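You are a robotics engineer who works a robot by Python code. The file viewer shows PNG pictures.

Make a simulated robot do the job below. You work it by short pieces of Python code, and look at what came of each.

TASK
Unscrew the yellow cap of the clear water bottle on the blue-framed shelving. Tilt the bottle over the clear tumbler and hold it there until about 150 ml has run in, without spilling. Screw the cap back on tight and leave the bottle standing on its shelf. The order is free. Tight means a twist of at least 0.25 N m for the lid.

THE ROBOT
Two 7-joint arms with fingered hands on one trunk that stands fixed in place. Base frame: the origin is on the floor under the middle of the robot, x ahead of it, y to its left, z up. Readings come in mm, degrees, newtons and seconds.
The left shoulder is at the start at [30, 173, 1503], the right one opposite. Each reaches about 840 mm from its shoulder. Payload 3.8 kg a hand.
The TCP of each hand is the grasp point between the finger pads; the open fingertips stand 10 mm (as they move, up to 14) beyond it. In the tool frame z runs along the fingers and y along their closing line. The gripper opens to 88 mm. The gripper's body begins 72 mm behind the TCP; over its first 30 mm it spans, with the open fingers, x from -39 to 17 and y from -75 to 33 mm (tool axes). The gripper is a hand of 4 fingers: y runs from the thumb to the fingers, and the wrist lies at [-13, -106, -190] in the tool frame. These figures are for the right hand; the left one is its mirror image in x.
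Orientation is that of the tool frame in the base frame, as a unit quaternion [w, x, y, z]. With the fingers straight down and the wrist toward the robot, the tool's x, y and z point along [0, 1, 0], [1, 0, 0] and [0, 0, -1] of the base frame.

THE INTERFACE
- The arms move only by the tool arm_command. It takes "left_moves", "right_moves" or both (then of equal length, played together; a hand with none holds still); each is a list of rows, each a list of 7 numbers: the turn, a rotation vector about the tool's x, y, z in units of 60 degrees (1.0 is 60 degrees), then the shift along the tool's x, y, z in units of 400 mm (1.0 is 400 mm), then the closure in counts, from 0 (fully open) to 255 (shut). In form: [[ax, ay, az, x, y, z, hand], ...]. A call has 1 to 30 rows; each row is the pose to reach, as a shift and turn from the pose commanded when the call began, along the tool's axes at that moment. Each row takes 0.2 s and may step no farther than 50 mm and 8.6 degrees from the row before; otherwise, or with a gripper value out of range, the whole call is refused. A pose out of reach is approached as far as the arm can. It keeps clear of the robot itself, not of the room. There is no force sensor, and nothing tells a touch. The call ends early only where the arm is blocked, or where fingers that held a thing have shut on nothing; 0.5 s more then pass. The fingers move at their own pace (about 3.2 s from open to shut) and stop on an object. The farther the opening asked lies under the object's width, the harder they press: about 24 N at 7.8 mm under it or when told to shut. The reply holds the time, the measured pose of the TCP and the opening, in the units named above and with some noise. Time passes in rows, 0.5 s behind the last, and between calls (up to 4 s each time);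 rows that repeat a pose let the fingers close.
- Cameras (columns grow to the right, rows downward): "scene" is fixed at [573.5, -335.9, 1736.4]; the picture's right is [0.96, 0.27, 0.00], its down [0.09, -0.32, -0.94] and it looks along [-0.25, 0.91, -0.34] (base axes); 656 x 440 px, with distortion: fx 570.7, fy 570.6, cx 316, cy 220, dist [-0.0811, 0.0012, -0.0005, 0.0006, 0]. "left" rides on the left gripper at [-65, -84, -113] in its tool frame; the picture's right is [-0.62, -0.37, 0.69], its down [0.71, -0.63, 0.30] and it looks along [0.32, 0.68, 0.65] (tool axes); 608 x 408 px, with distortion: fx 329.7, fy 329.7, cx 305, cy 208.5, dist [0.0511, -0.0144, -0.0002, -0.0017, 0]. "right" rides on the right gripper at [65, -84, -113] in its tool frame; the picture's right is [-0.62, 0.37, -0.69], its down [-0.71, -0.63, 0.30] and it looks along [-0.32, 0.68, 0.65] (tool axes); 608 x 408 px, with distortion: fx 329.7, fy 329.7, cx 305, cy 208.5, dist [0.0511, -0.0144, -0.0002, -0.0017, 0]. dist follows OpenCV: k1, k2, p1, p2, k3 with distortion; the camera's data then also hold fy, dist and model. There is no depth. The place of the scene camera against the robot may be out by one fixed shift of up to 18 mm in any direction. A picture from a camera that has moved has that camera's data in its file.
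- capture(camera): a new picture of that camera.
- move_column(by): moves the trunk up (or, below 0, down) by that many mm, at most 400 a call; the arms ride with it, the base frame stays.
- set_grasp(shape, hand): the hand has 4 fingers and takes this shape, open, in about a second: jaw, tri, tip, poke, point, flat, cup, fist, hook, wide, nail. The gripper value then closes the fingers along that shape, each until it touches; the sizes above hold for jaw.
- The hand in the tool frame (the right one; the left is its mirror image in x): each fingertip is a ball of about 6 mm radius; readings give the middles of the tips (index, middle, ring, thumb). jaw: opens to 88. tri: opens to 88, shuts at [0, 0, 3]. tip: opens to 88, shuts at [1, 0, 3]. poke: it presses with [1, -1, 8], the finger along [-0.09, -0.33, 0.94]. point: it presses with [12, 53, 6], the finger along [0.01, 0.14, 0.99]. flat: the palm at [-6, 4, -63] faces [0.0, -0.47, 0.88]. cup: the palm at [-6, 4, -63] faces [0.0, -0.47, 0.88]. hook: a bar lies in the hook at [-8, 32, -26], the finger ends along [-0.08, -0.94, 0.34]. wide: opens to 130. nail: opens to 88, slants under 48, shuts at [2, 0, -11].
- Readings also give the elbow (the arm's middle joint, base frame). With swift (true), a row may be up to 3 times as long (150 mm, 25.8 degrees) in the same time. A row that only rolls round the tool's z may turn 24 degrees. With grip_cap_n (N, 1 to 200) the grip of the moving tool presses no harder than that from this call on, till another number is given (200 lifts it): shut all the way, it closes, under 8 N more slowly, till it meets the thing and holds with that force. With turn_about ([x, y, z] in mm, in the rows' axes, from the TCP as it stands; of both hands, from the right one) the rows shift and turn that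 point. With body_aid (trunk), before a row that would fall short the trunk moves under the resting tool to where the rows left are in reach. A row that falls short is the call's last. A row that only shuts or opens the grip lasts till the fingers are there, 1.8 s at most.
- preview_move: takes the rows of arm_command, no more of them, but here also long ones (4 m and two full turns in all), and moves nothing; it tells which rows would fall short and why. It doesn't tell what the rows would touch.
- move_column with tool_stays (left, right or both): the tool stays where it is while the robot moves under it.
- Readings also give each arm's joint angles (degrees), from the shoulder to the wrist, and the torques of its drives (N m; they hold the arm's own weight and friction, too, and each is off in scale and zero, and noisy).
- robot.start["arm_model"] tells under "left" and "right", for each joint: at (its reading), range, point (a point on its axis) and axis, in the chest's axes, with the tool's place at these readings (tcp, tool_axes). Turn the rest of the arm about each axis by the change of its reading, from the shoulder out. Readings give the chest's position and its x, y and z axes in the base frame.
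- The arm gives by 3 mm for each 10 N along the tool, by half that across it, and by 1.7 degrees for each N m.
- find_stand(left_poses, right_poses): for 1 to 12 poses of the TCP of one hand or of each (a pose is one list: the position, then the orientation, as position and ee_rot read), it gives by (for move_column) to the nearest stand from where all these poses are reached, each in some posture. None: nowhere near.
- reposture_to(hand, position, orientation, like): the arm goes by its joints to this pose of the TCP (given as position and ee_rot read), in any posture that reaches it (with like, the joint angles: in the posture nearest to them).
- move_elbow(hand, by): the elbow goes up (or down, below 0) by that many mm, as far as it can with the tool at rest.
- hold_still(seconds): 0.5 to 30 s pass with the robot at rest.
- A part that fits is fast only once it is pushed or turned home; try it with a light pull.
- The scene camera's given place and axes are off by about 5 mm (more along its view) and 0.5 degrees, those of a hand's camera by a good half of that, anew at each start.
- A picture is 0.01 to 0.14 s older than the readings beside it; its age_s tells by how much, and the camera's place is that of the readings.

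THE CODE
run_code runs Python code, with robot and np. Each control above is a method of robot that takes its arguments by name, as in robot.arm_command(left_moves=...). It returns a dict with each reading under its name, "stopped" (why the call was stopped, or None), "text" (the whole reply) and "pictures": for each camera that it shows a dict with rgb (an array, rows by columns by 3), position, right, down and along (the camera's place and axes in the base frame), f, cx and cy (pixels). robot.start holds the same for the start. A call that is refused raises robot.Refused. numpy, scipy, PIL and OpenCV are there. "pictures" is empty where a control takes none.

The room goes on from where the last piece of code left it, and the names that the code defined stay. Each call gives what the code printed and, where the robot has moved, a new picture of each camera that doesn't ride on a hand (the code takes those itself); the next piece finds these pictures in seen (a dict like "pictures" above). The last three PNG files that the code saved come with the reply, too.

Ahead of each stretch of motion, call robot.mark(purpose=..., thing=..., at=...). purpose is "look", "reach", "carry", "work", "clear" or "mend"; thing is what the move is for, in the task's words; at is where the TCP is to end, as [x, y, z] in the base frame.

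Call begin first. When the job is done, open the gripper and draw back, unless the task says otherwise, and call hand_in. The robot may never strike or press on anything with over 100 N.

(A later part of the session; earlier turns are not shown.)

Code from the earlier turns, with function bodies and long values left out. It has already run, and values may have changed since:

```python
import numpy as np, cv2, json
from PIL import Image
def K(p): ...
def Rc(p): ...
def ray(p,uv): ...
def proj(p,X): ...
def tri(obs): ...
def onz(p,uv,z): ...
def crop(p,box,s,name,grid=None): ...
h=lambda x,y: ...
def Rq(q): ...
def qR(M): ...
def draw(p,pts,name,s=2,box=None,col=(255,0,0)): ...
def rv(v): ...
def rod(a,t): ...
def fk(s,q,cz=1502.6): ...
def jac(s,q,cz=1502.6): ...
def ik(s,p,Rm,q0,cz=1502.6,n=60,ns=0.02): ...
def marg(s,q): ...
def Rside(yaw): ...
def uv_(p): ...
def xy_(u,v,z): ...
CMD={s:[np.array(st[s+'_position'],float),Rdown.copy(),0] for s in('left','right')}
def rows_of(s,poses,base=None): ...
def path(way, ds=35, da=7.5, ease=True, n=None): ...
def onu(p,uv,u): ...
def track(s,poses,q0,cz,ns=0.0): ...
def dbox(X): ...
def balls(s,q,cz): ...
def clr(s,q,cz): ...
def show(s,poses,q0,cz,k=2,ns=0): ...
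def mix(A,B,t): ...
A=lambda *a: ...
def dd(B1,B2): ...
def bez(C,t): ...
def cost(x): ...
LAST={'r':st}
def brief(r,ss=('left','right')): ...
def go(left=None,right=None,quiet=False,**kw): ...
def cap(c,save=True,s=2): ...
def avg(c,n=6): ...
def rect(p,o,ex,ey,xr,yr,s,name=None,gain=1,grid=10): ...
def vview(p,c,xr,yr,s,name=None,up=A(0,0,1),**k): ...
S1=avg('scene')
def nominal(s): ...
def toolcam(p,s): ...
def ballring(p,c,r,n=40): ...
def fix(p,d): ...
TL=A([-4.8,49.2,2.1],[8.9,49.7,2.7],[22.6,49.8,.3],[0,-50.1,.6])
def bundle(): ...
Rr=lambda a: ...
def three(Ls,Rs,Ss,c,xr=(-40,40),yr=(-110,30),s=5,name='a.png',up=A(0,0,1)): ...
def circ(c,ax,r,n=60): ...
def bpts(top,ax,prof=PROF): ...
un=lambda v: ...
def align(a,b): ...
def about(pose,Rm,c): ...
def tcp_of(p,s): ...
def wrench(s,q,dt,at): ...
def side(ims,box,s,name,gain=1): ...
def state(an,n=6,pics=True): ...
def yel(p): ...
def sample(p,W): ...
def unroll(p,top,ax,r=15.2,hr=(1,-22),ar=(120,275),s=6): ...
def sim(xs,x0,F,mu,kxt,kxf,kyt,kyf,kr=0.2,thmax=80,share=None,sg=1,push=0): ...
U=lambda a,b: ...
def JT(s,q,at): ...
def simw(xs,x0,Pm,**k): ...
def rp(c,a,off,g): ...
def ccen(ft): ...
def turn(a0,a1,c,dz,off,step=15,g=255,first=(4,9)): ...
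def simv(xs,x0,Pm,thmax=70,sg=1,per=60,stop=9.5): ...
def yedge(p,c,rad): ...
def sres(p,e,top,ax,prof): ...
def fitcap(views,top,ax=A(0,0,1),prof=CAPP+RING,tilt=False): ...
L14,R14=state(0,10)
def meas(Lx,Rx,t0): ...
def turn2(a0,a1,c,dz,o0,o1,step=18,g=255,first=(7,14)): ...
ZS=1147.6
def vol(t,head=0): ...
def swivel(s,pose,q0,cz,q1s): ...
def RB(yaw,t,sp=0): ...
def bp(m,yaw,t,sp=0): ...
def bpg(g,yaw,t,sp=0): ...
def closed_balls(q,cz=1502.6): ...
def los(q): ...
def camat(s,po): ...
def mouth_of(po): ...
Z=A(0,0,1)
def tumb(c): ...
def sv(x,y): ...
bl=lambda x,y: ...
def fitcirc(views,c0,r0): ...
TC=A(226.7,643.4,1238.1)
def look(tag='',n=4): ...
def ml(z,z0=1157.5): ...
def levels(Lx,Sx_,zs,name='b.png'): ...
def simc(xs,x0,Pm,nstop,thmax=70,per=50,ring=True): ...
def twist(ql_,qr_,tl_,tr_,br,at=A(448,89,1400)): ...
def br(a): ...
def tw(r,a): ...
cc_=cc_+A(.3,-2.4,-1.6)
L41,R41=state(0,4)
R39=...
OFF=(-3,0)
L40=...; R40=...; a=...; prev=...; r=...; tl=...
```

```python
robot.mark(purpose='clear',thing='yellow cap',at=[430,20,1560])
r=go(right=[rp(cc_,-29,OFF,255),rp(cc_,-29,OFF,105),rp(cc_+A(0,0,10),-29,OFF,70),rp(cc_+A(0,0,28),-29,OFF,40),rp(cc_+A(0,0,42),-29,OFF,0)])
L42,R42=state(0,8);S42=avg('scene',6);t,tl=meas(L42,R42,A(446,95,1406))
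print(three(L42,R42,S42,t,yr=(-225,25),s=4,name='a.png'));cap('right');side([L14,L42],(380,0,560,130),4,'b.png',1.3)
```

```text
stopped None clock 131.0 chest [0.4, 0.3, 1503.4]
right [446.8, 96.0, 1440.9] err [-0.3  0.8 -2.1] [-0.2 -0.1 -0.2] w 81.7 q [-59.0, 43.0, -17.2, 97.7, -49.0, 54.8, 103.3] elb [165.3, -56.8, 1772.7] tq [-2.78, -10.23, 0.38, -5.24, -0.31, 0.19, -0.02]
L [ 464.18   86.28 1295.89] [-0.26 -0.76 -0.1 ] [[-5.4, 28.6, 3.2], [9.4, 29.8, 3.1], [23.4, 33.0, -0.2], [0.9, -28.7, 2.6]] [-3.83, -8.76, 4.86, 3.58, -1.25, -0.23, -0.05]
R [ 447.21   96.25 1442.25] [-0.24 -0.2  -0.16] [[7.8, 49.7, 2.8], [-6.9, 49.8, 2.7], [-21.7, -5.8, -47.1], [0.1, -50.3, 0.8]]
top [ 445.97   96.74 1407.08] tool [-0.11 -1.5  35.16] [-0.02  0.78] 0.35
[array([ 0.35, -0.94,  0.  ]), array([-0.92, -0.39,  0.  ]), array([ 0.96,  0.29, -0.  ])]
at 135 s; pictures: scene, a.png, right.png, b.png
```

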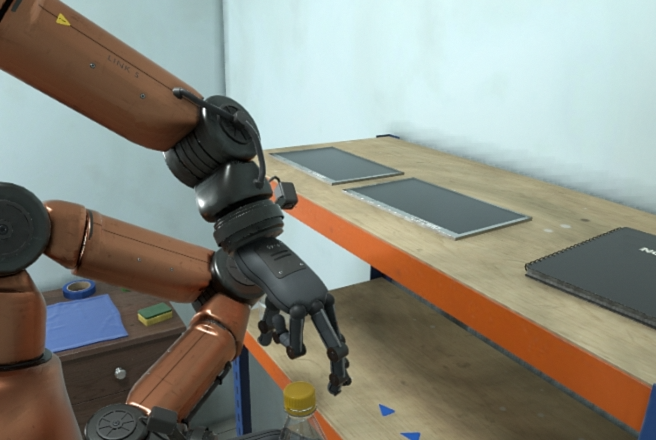

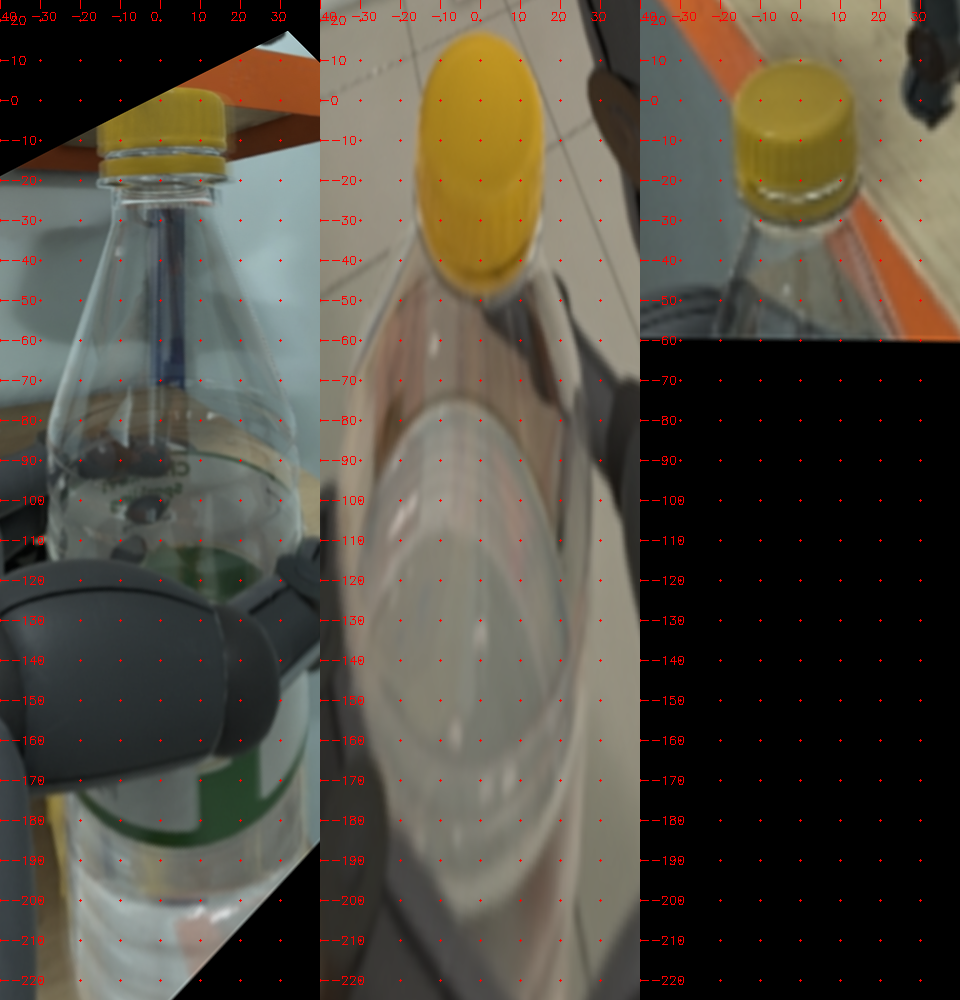

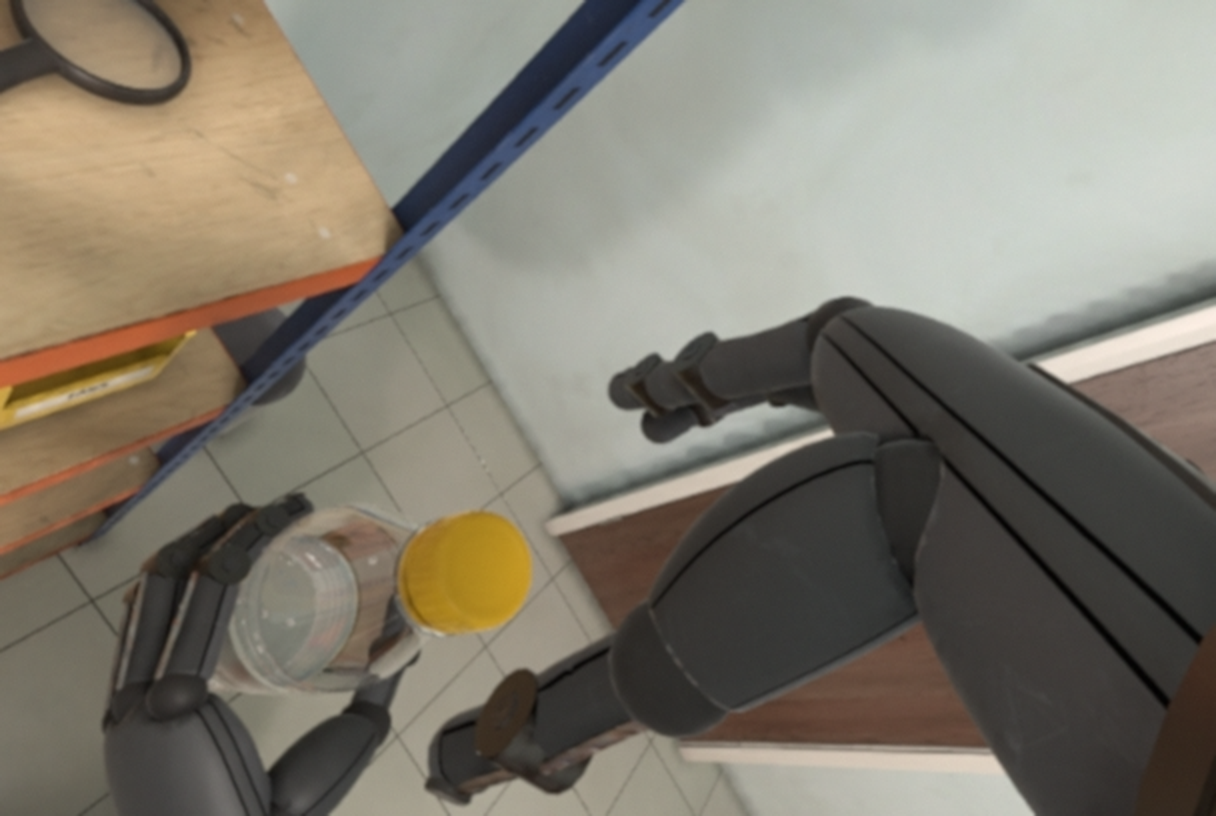

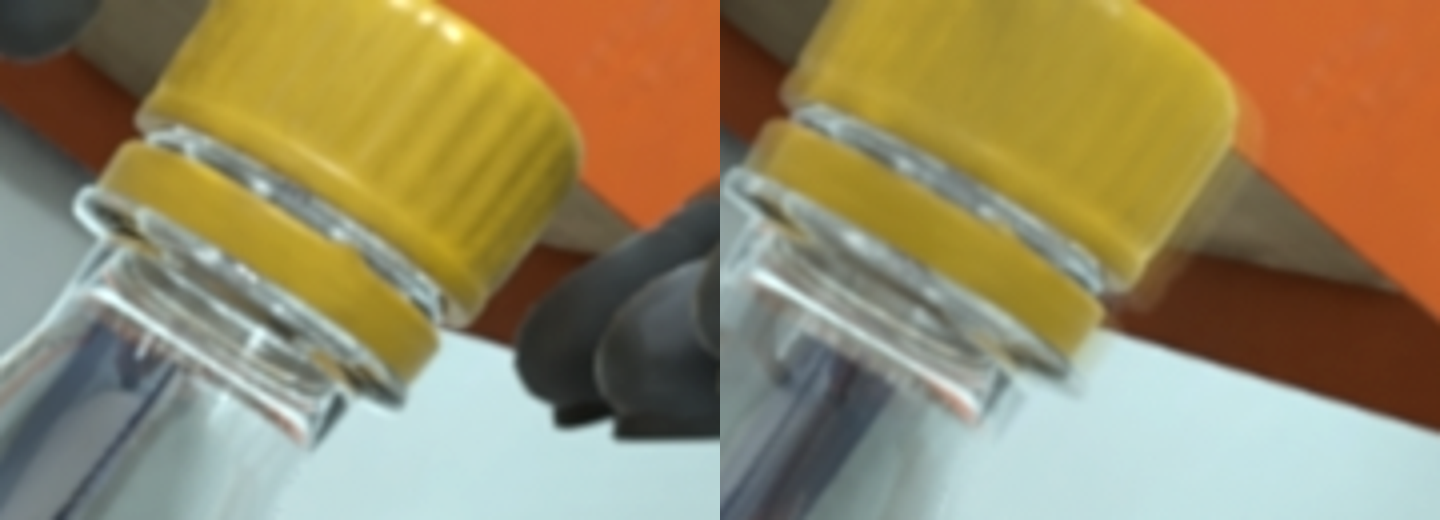

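```python
ax=un([-.047,.016,1]);base=A(446,96.3,1407)-216*ax;Mx=rv([0,0,25])@align(ax,Z)
pm,Tm=tcp_of(L42,'left');Rp=Mx@CMD['left'][1];pp_=A(588,541,ZS)+Mx@(pm-base);print(pp_)
pp_=pp_+A(2,-.5,0)
pl_=path([CMD['left'],(A(505,200,1288),mix(CMD['left'][1],Rp,.3),255),(A(545,335,1283),mix(CMD['left'][1],Rp,.65),255),(pp_+A(-6,-25,24),Rp,255),(pp_+A(0,0,11),Rp,255)],34,6)
q=show('left',pl_,LAST['r']['left_joint angles'],1503.4)
pr=path([CMD['right'],(A(430,0,1560),Rr(0),0)],n=8);pr+=[pr[-1]]*(len(pl_)-8)
print(robot.preview_move(left_moves=rows_of('left',pl_),right_moves=rows_of('right',pr))['text'][:60])
```

```text
[ 603.21  539.   1251.61]
1 [ 472.  100. 1293.] [  51.   96.   43.  133.  -30. -106.    3.] 0.0 elb [ 248.  373. 1370.] (75, 5)
3 [ 491.  157. 1290.] [  58.   91.   44.  132.  -27. -101.    6.] 0.0 elb [ 224.  406. 1388.] (60, 5)
5 [ 511.  219. 1287.] [ 63.  86.  46. 128. -25. -94.  10.] 0.0 elb [ 199.  433. 1408.] (50, 5)
7 [ 529.  282. 1285.] [ 67.  82.  49. 124. -22. -88.  13.] 0.0 elb [ 178.  451. 1426.] (48, 5)
9 [ 548.  344. 1283.] [ 70.  79.  51. 117. -19. -81.  16.] 0.0 elb [ 164.  462. 1440.] (37, 6)
11 [ 567.  407. 1281.] [ 72.  77.  52. 109. -17. -73.  18.] 0.0 elb [ 156.  468. 1451.] (28, 6)
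13 [ 587.  469. 1279.] [ 72.  76.  53.  98. -16. -65.  20.] 0.0 elb [ 156.  468. 1455.] (19, 7)
15 [ 602.  526. 1270.] [ 71.  78.  53.  86. -16. -56.  23.] 0.0 elb [ 161.  465. 1449.] (11, 7)
16 [ 605.  539. 1263.] [ 71.  79.  53.  82. -18. -54.  24.] 0.0 elb [ 163.  463. 1443.] (14, 7)
every row is in reach
left fingertips at the last pose, as n
at 137 s; pictures: scene
```

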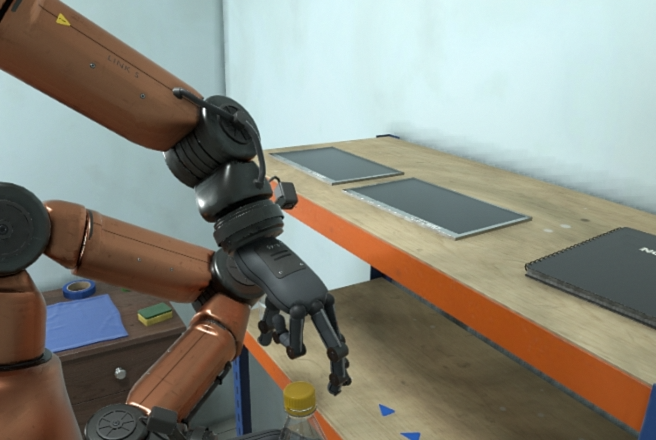

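```python
robot.mark(purpose='carry',thing='clear water bottle',at=[float(v) for v in pp_])
r=robot.move_elbow(hand='left',by=-55);LAST['r']=r;brief(r,['left'])
T=track('left',pl_,r['left_joint angles'],1503.4);c_=min(clr('left',q,1503.4) for q,e in T);print(c_)
if c_[0]>25:
    r=go(left=pl_,right=pr)
    L43=avg('left',4);S43=avg('scene',4)
    print(three(L43,None,S43,A(588,541,0),xr=(-45,45),yr=(1120,1385),s=4,name='a.png'),tcp_of(L43,'left')[0])
```

```text
stopped None clock 137.5 chest [0.8, 0.2, 1502.4]
left [465.1, 88.6, 1294.9] err [-2.   2.8  0.6] [-0.2 -0.6  0.1] w 42.4 q [58.7, 105.2, 47.0, 133.6, -38.1, -100.5, -8.6] elb [209.8, 368.2, 1319.5] tq [-3.68, -7.68, 4.11, 3.97, -1.34, 0.07, 0.0]
(44, 7)
stopped None clock 141.3 chest [0.3, 0.8, 1502.2]
left [601.7, 540.3, 1262.1] err [-3.5  1.8 -0.5] [-0.5 -0.5 -0.1] w 42.4 q [75.9, 86.2, 64.3, 82.8, -21.4, -50.3, 13.6] elb [141.1, 459.7, 1405.1] tq [-3.57, -15.06, 6.14, 1.43, -0.8, -0.58, -0.08]
right [429.1, -0.2, 1559.3] err [-0.9 -0.2 -0.7] [-0.1 -0.4 -0.2] w 81.0 q [-50.3, 13.1, -13.1, 110.0, -48.7, 47.0, 62.5] elb [104.2, -208.9, 1816.3] tq [-2.21, -5.42, 1.66, -5.72, -0.29, -0.22, 0.01]
[array([ 0.7 , -0.71,  0.  ]), array([ 1.  , -0.01,  0.  ])] [ 602.57  539.16 1262.64]
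at 142 s; pictures: scene, a.png
```

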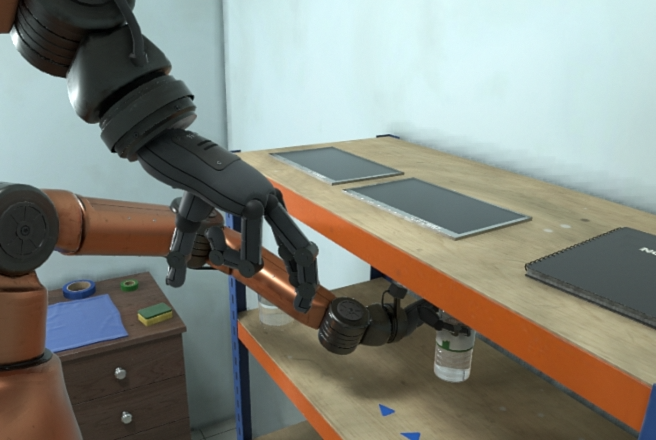

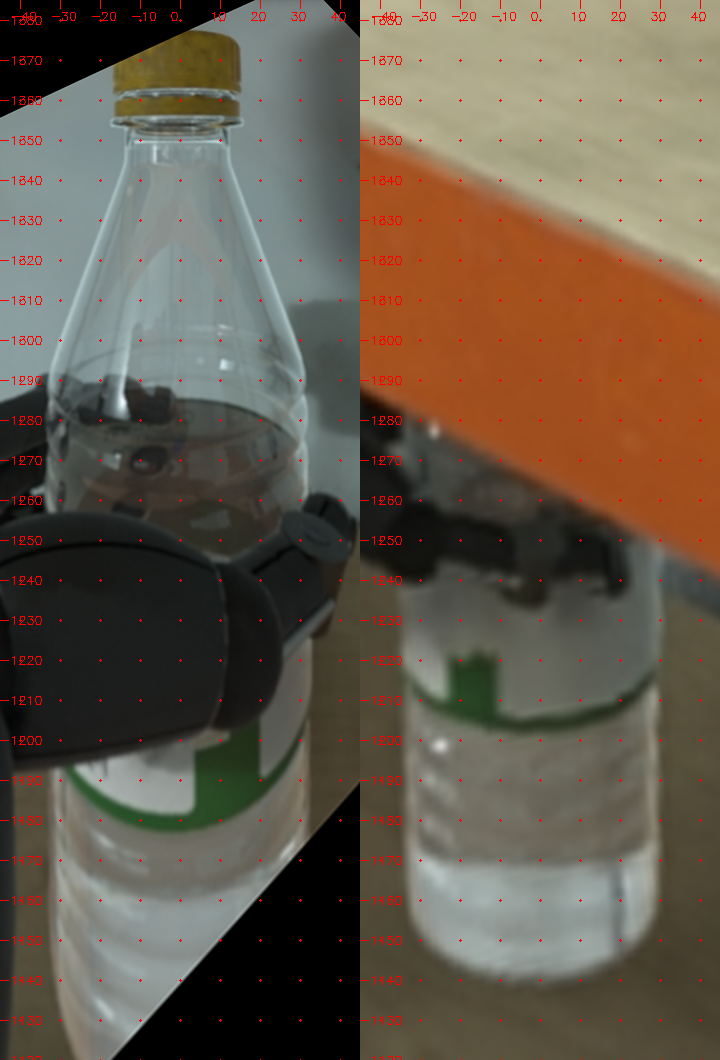

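```python
pd=pp_+A(1,0,-1.2)
r=go(left=[(pd+A(0,0,d),Rp,255) for d in(7.5,3.5,1,0)]+[(pd,Rp,0)]);print(r['left_fingertips'])
L44=avg('left',4);S44=avg('scene',4)
print(three(L44,None,S44,A(588,541,0),xr=(-45,45),yr=(1120,1385),s=4,name='a.png'),tcp_of(L44,'left')[0]);cap('left');
```

```text
stopped None clock 146.3 chest [0.1, 0.7, 1502.2]
left [604.6, 538.9, 1249.5] err [-1.6  0.4 -0.9] [-0.5 -0.5 -0.1] w 82.7 q [75.2, 87.6, 63.7, 80.8, -23.0, -49.9, 14.7] elb [142.0, 459.0, 1398.3] tq [-3.08, -13.57, 5.44, 1.36, -0.62, -0.38, -0.08]
[[-5.1, 50.4, 1.7], [10.1, 50.3, 4.2], [24.5, 51.1, -0.3], [0.4, -50.3, 1.8]]
[array([ 0.71, -0.7 ,  0.  ]), array([ 1.  , -0.01,  0.  ])] [ 602.84  538.71 1248.26]
at 147 s; pictures: scene, a.png, left.png
```

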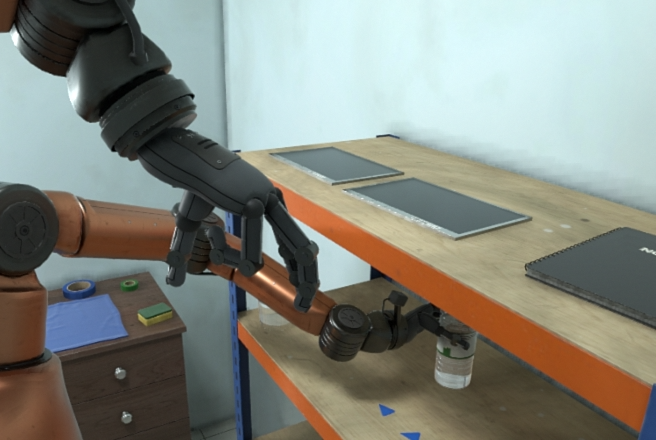

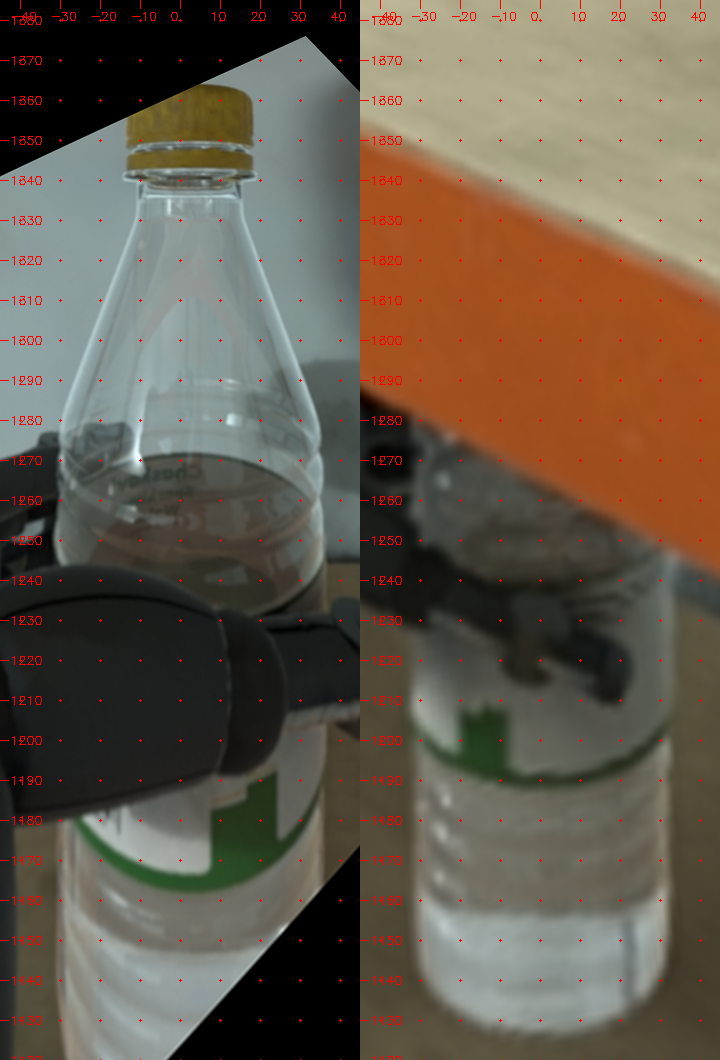

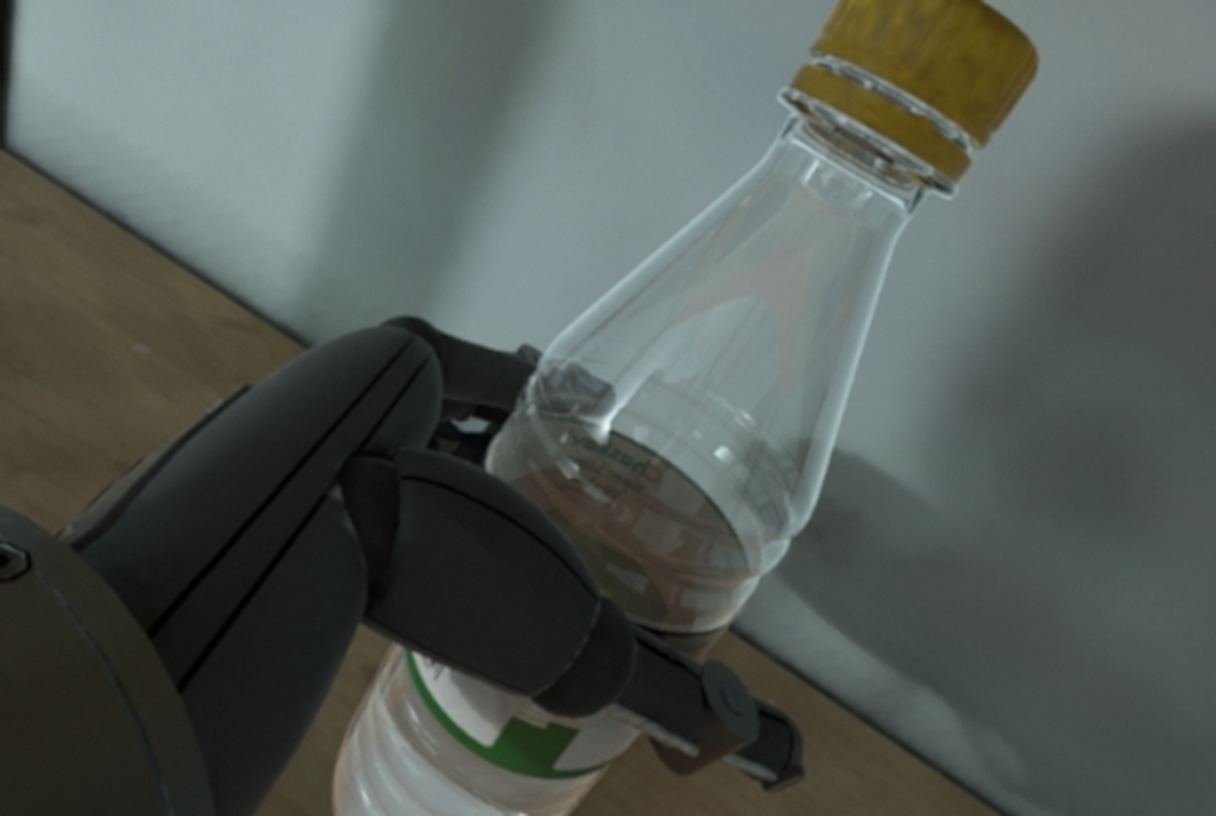

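```python
Re=rv([0,0,-15])@Rp;pe=A(462,245,1280)
ps=path([CMD['left'],(pd+A(-50,-1,3),Rp,0),(pd+A(-95,-30,8),Rp,0),(A(478,390,1270),mix(Rp,Re,.4),0),(pe,Re,0)],32,6)
T=track('left',ps,LAST['r']['left_joint angles'],1502.2);print(min(clr('left',q,1502.2) for q,e in T),[round(min(np.linalg.norm((p+Rm@t)[:2]-[588,538]) for t in TL)-38) for p,Rm,g in ps])
robot.mark(purpose='clear',thing='clear water bottle',at=[float(v) for v in pe])
r=go(left=ps)
L45=avg('left',6);S45=avg('scene',8);cap('left')
a=[vview(fix(p,'scene'),A(TC[0],TC[1],0),(-70,70),(1090,1270),4)[0] for p in(S1,S45)];Image.fromarray(np.hstack(a)).save('a.png')
three(L45,None,S45,A(588,538,0),xr=(-45,45),yr=(1120,1385),s=4,name='b.png');
```

```text
(57, 7) [12, 14, 25, 36, 45, 57, 74, 95, 119, 144, 170, 196, 219, 231]
stopped None clock 151.1 chest [0.8, 0.4, 1503.8]
left [459.6, 247.7, 1280.2] err [-2.4  2.7  0.2] [-0.3 -0.5  0.2] w 82.8 q [82.1, 95.1, 50.2, 136.0, -35.4, -87.0, -4.2] elb [99.3, 446.8, 1347.6] tq [-1.69, -8.38, 3.97, 3.7, -0.85, -0.03, -0.06]
at 152 s; pictures: scene, left.png, a.png, b.png
```

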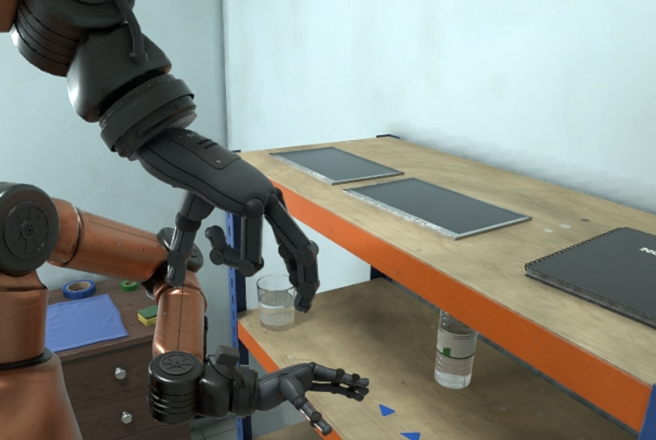

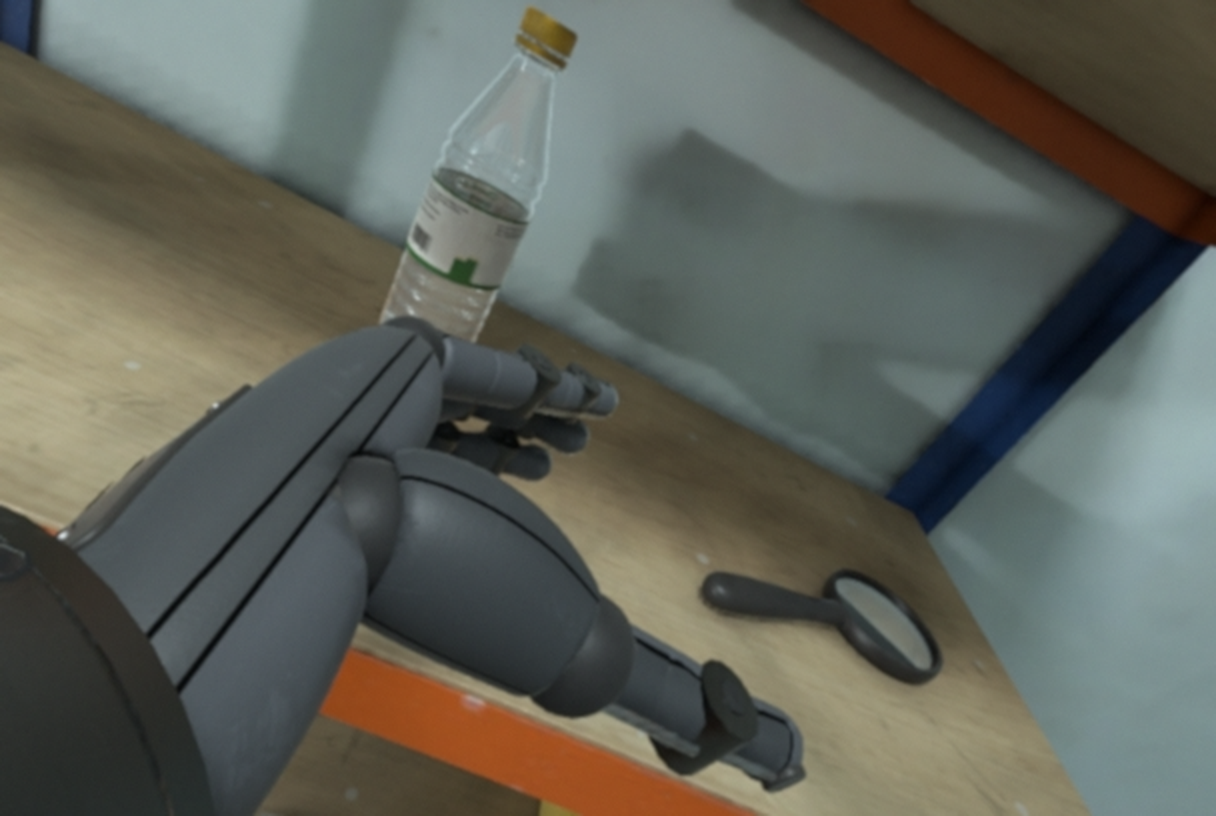

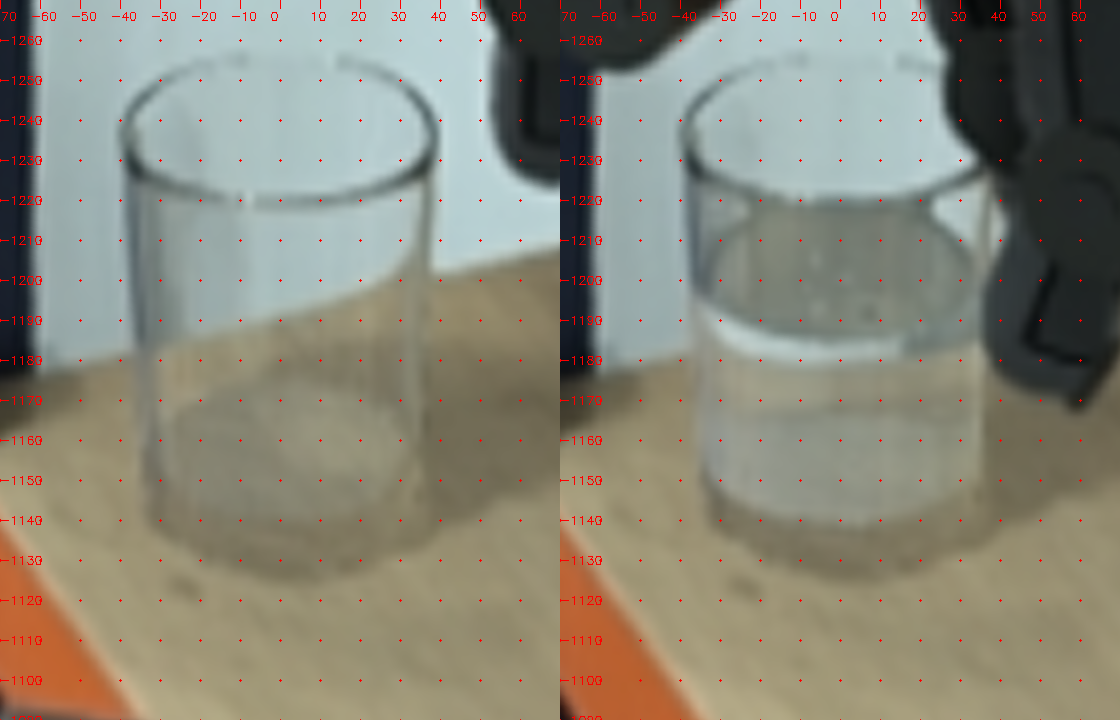

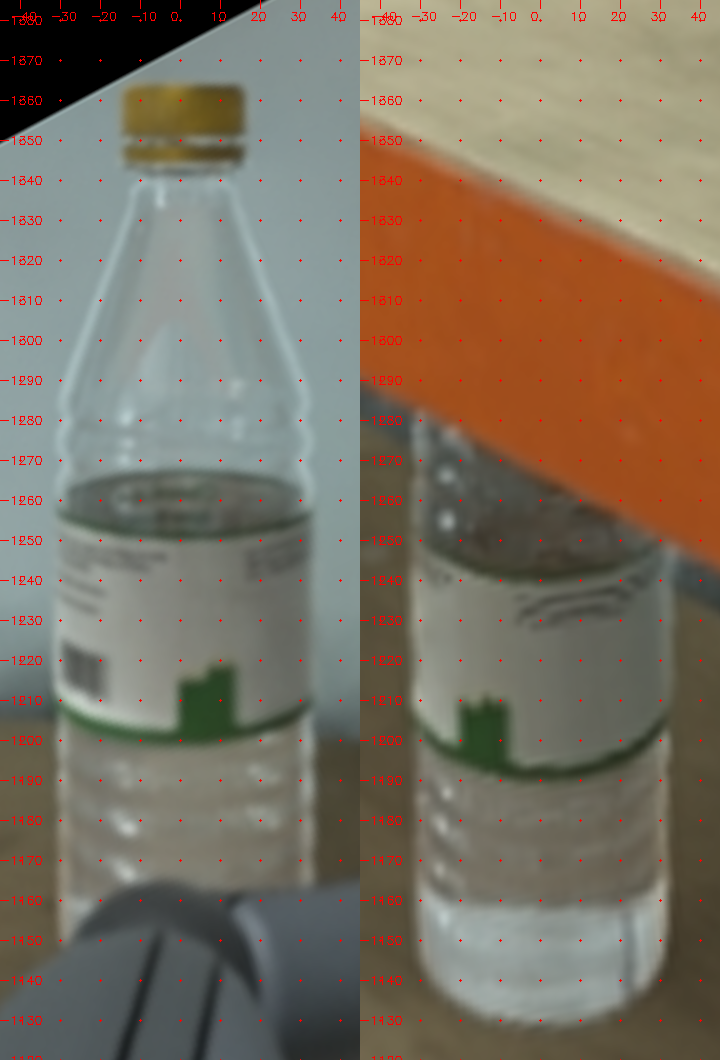

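Request:
hand_in()

```text
Handed in.
```

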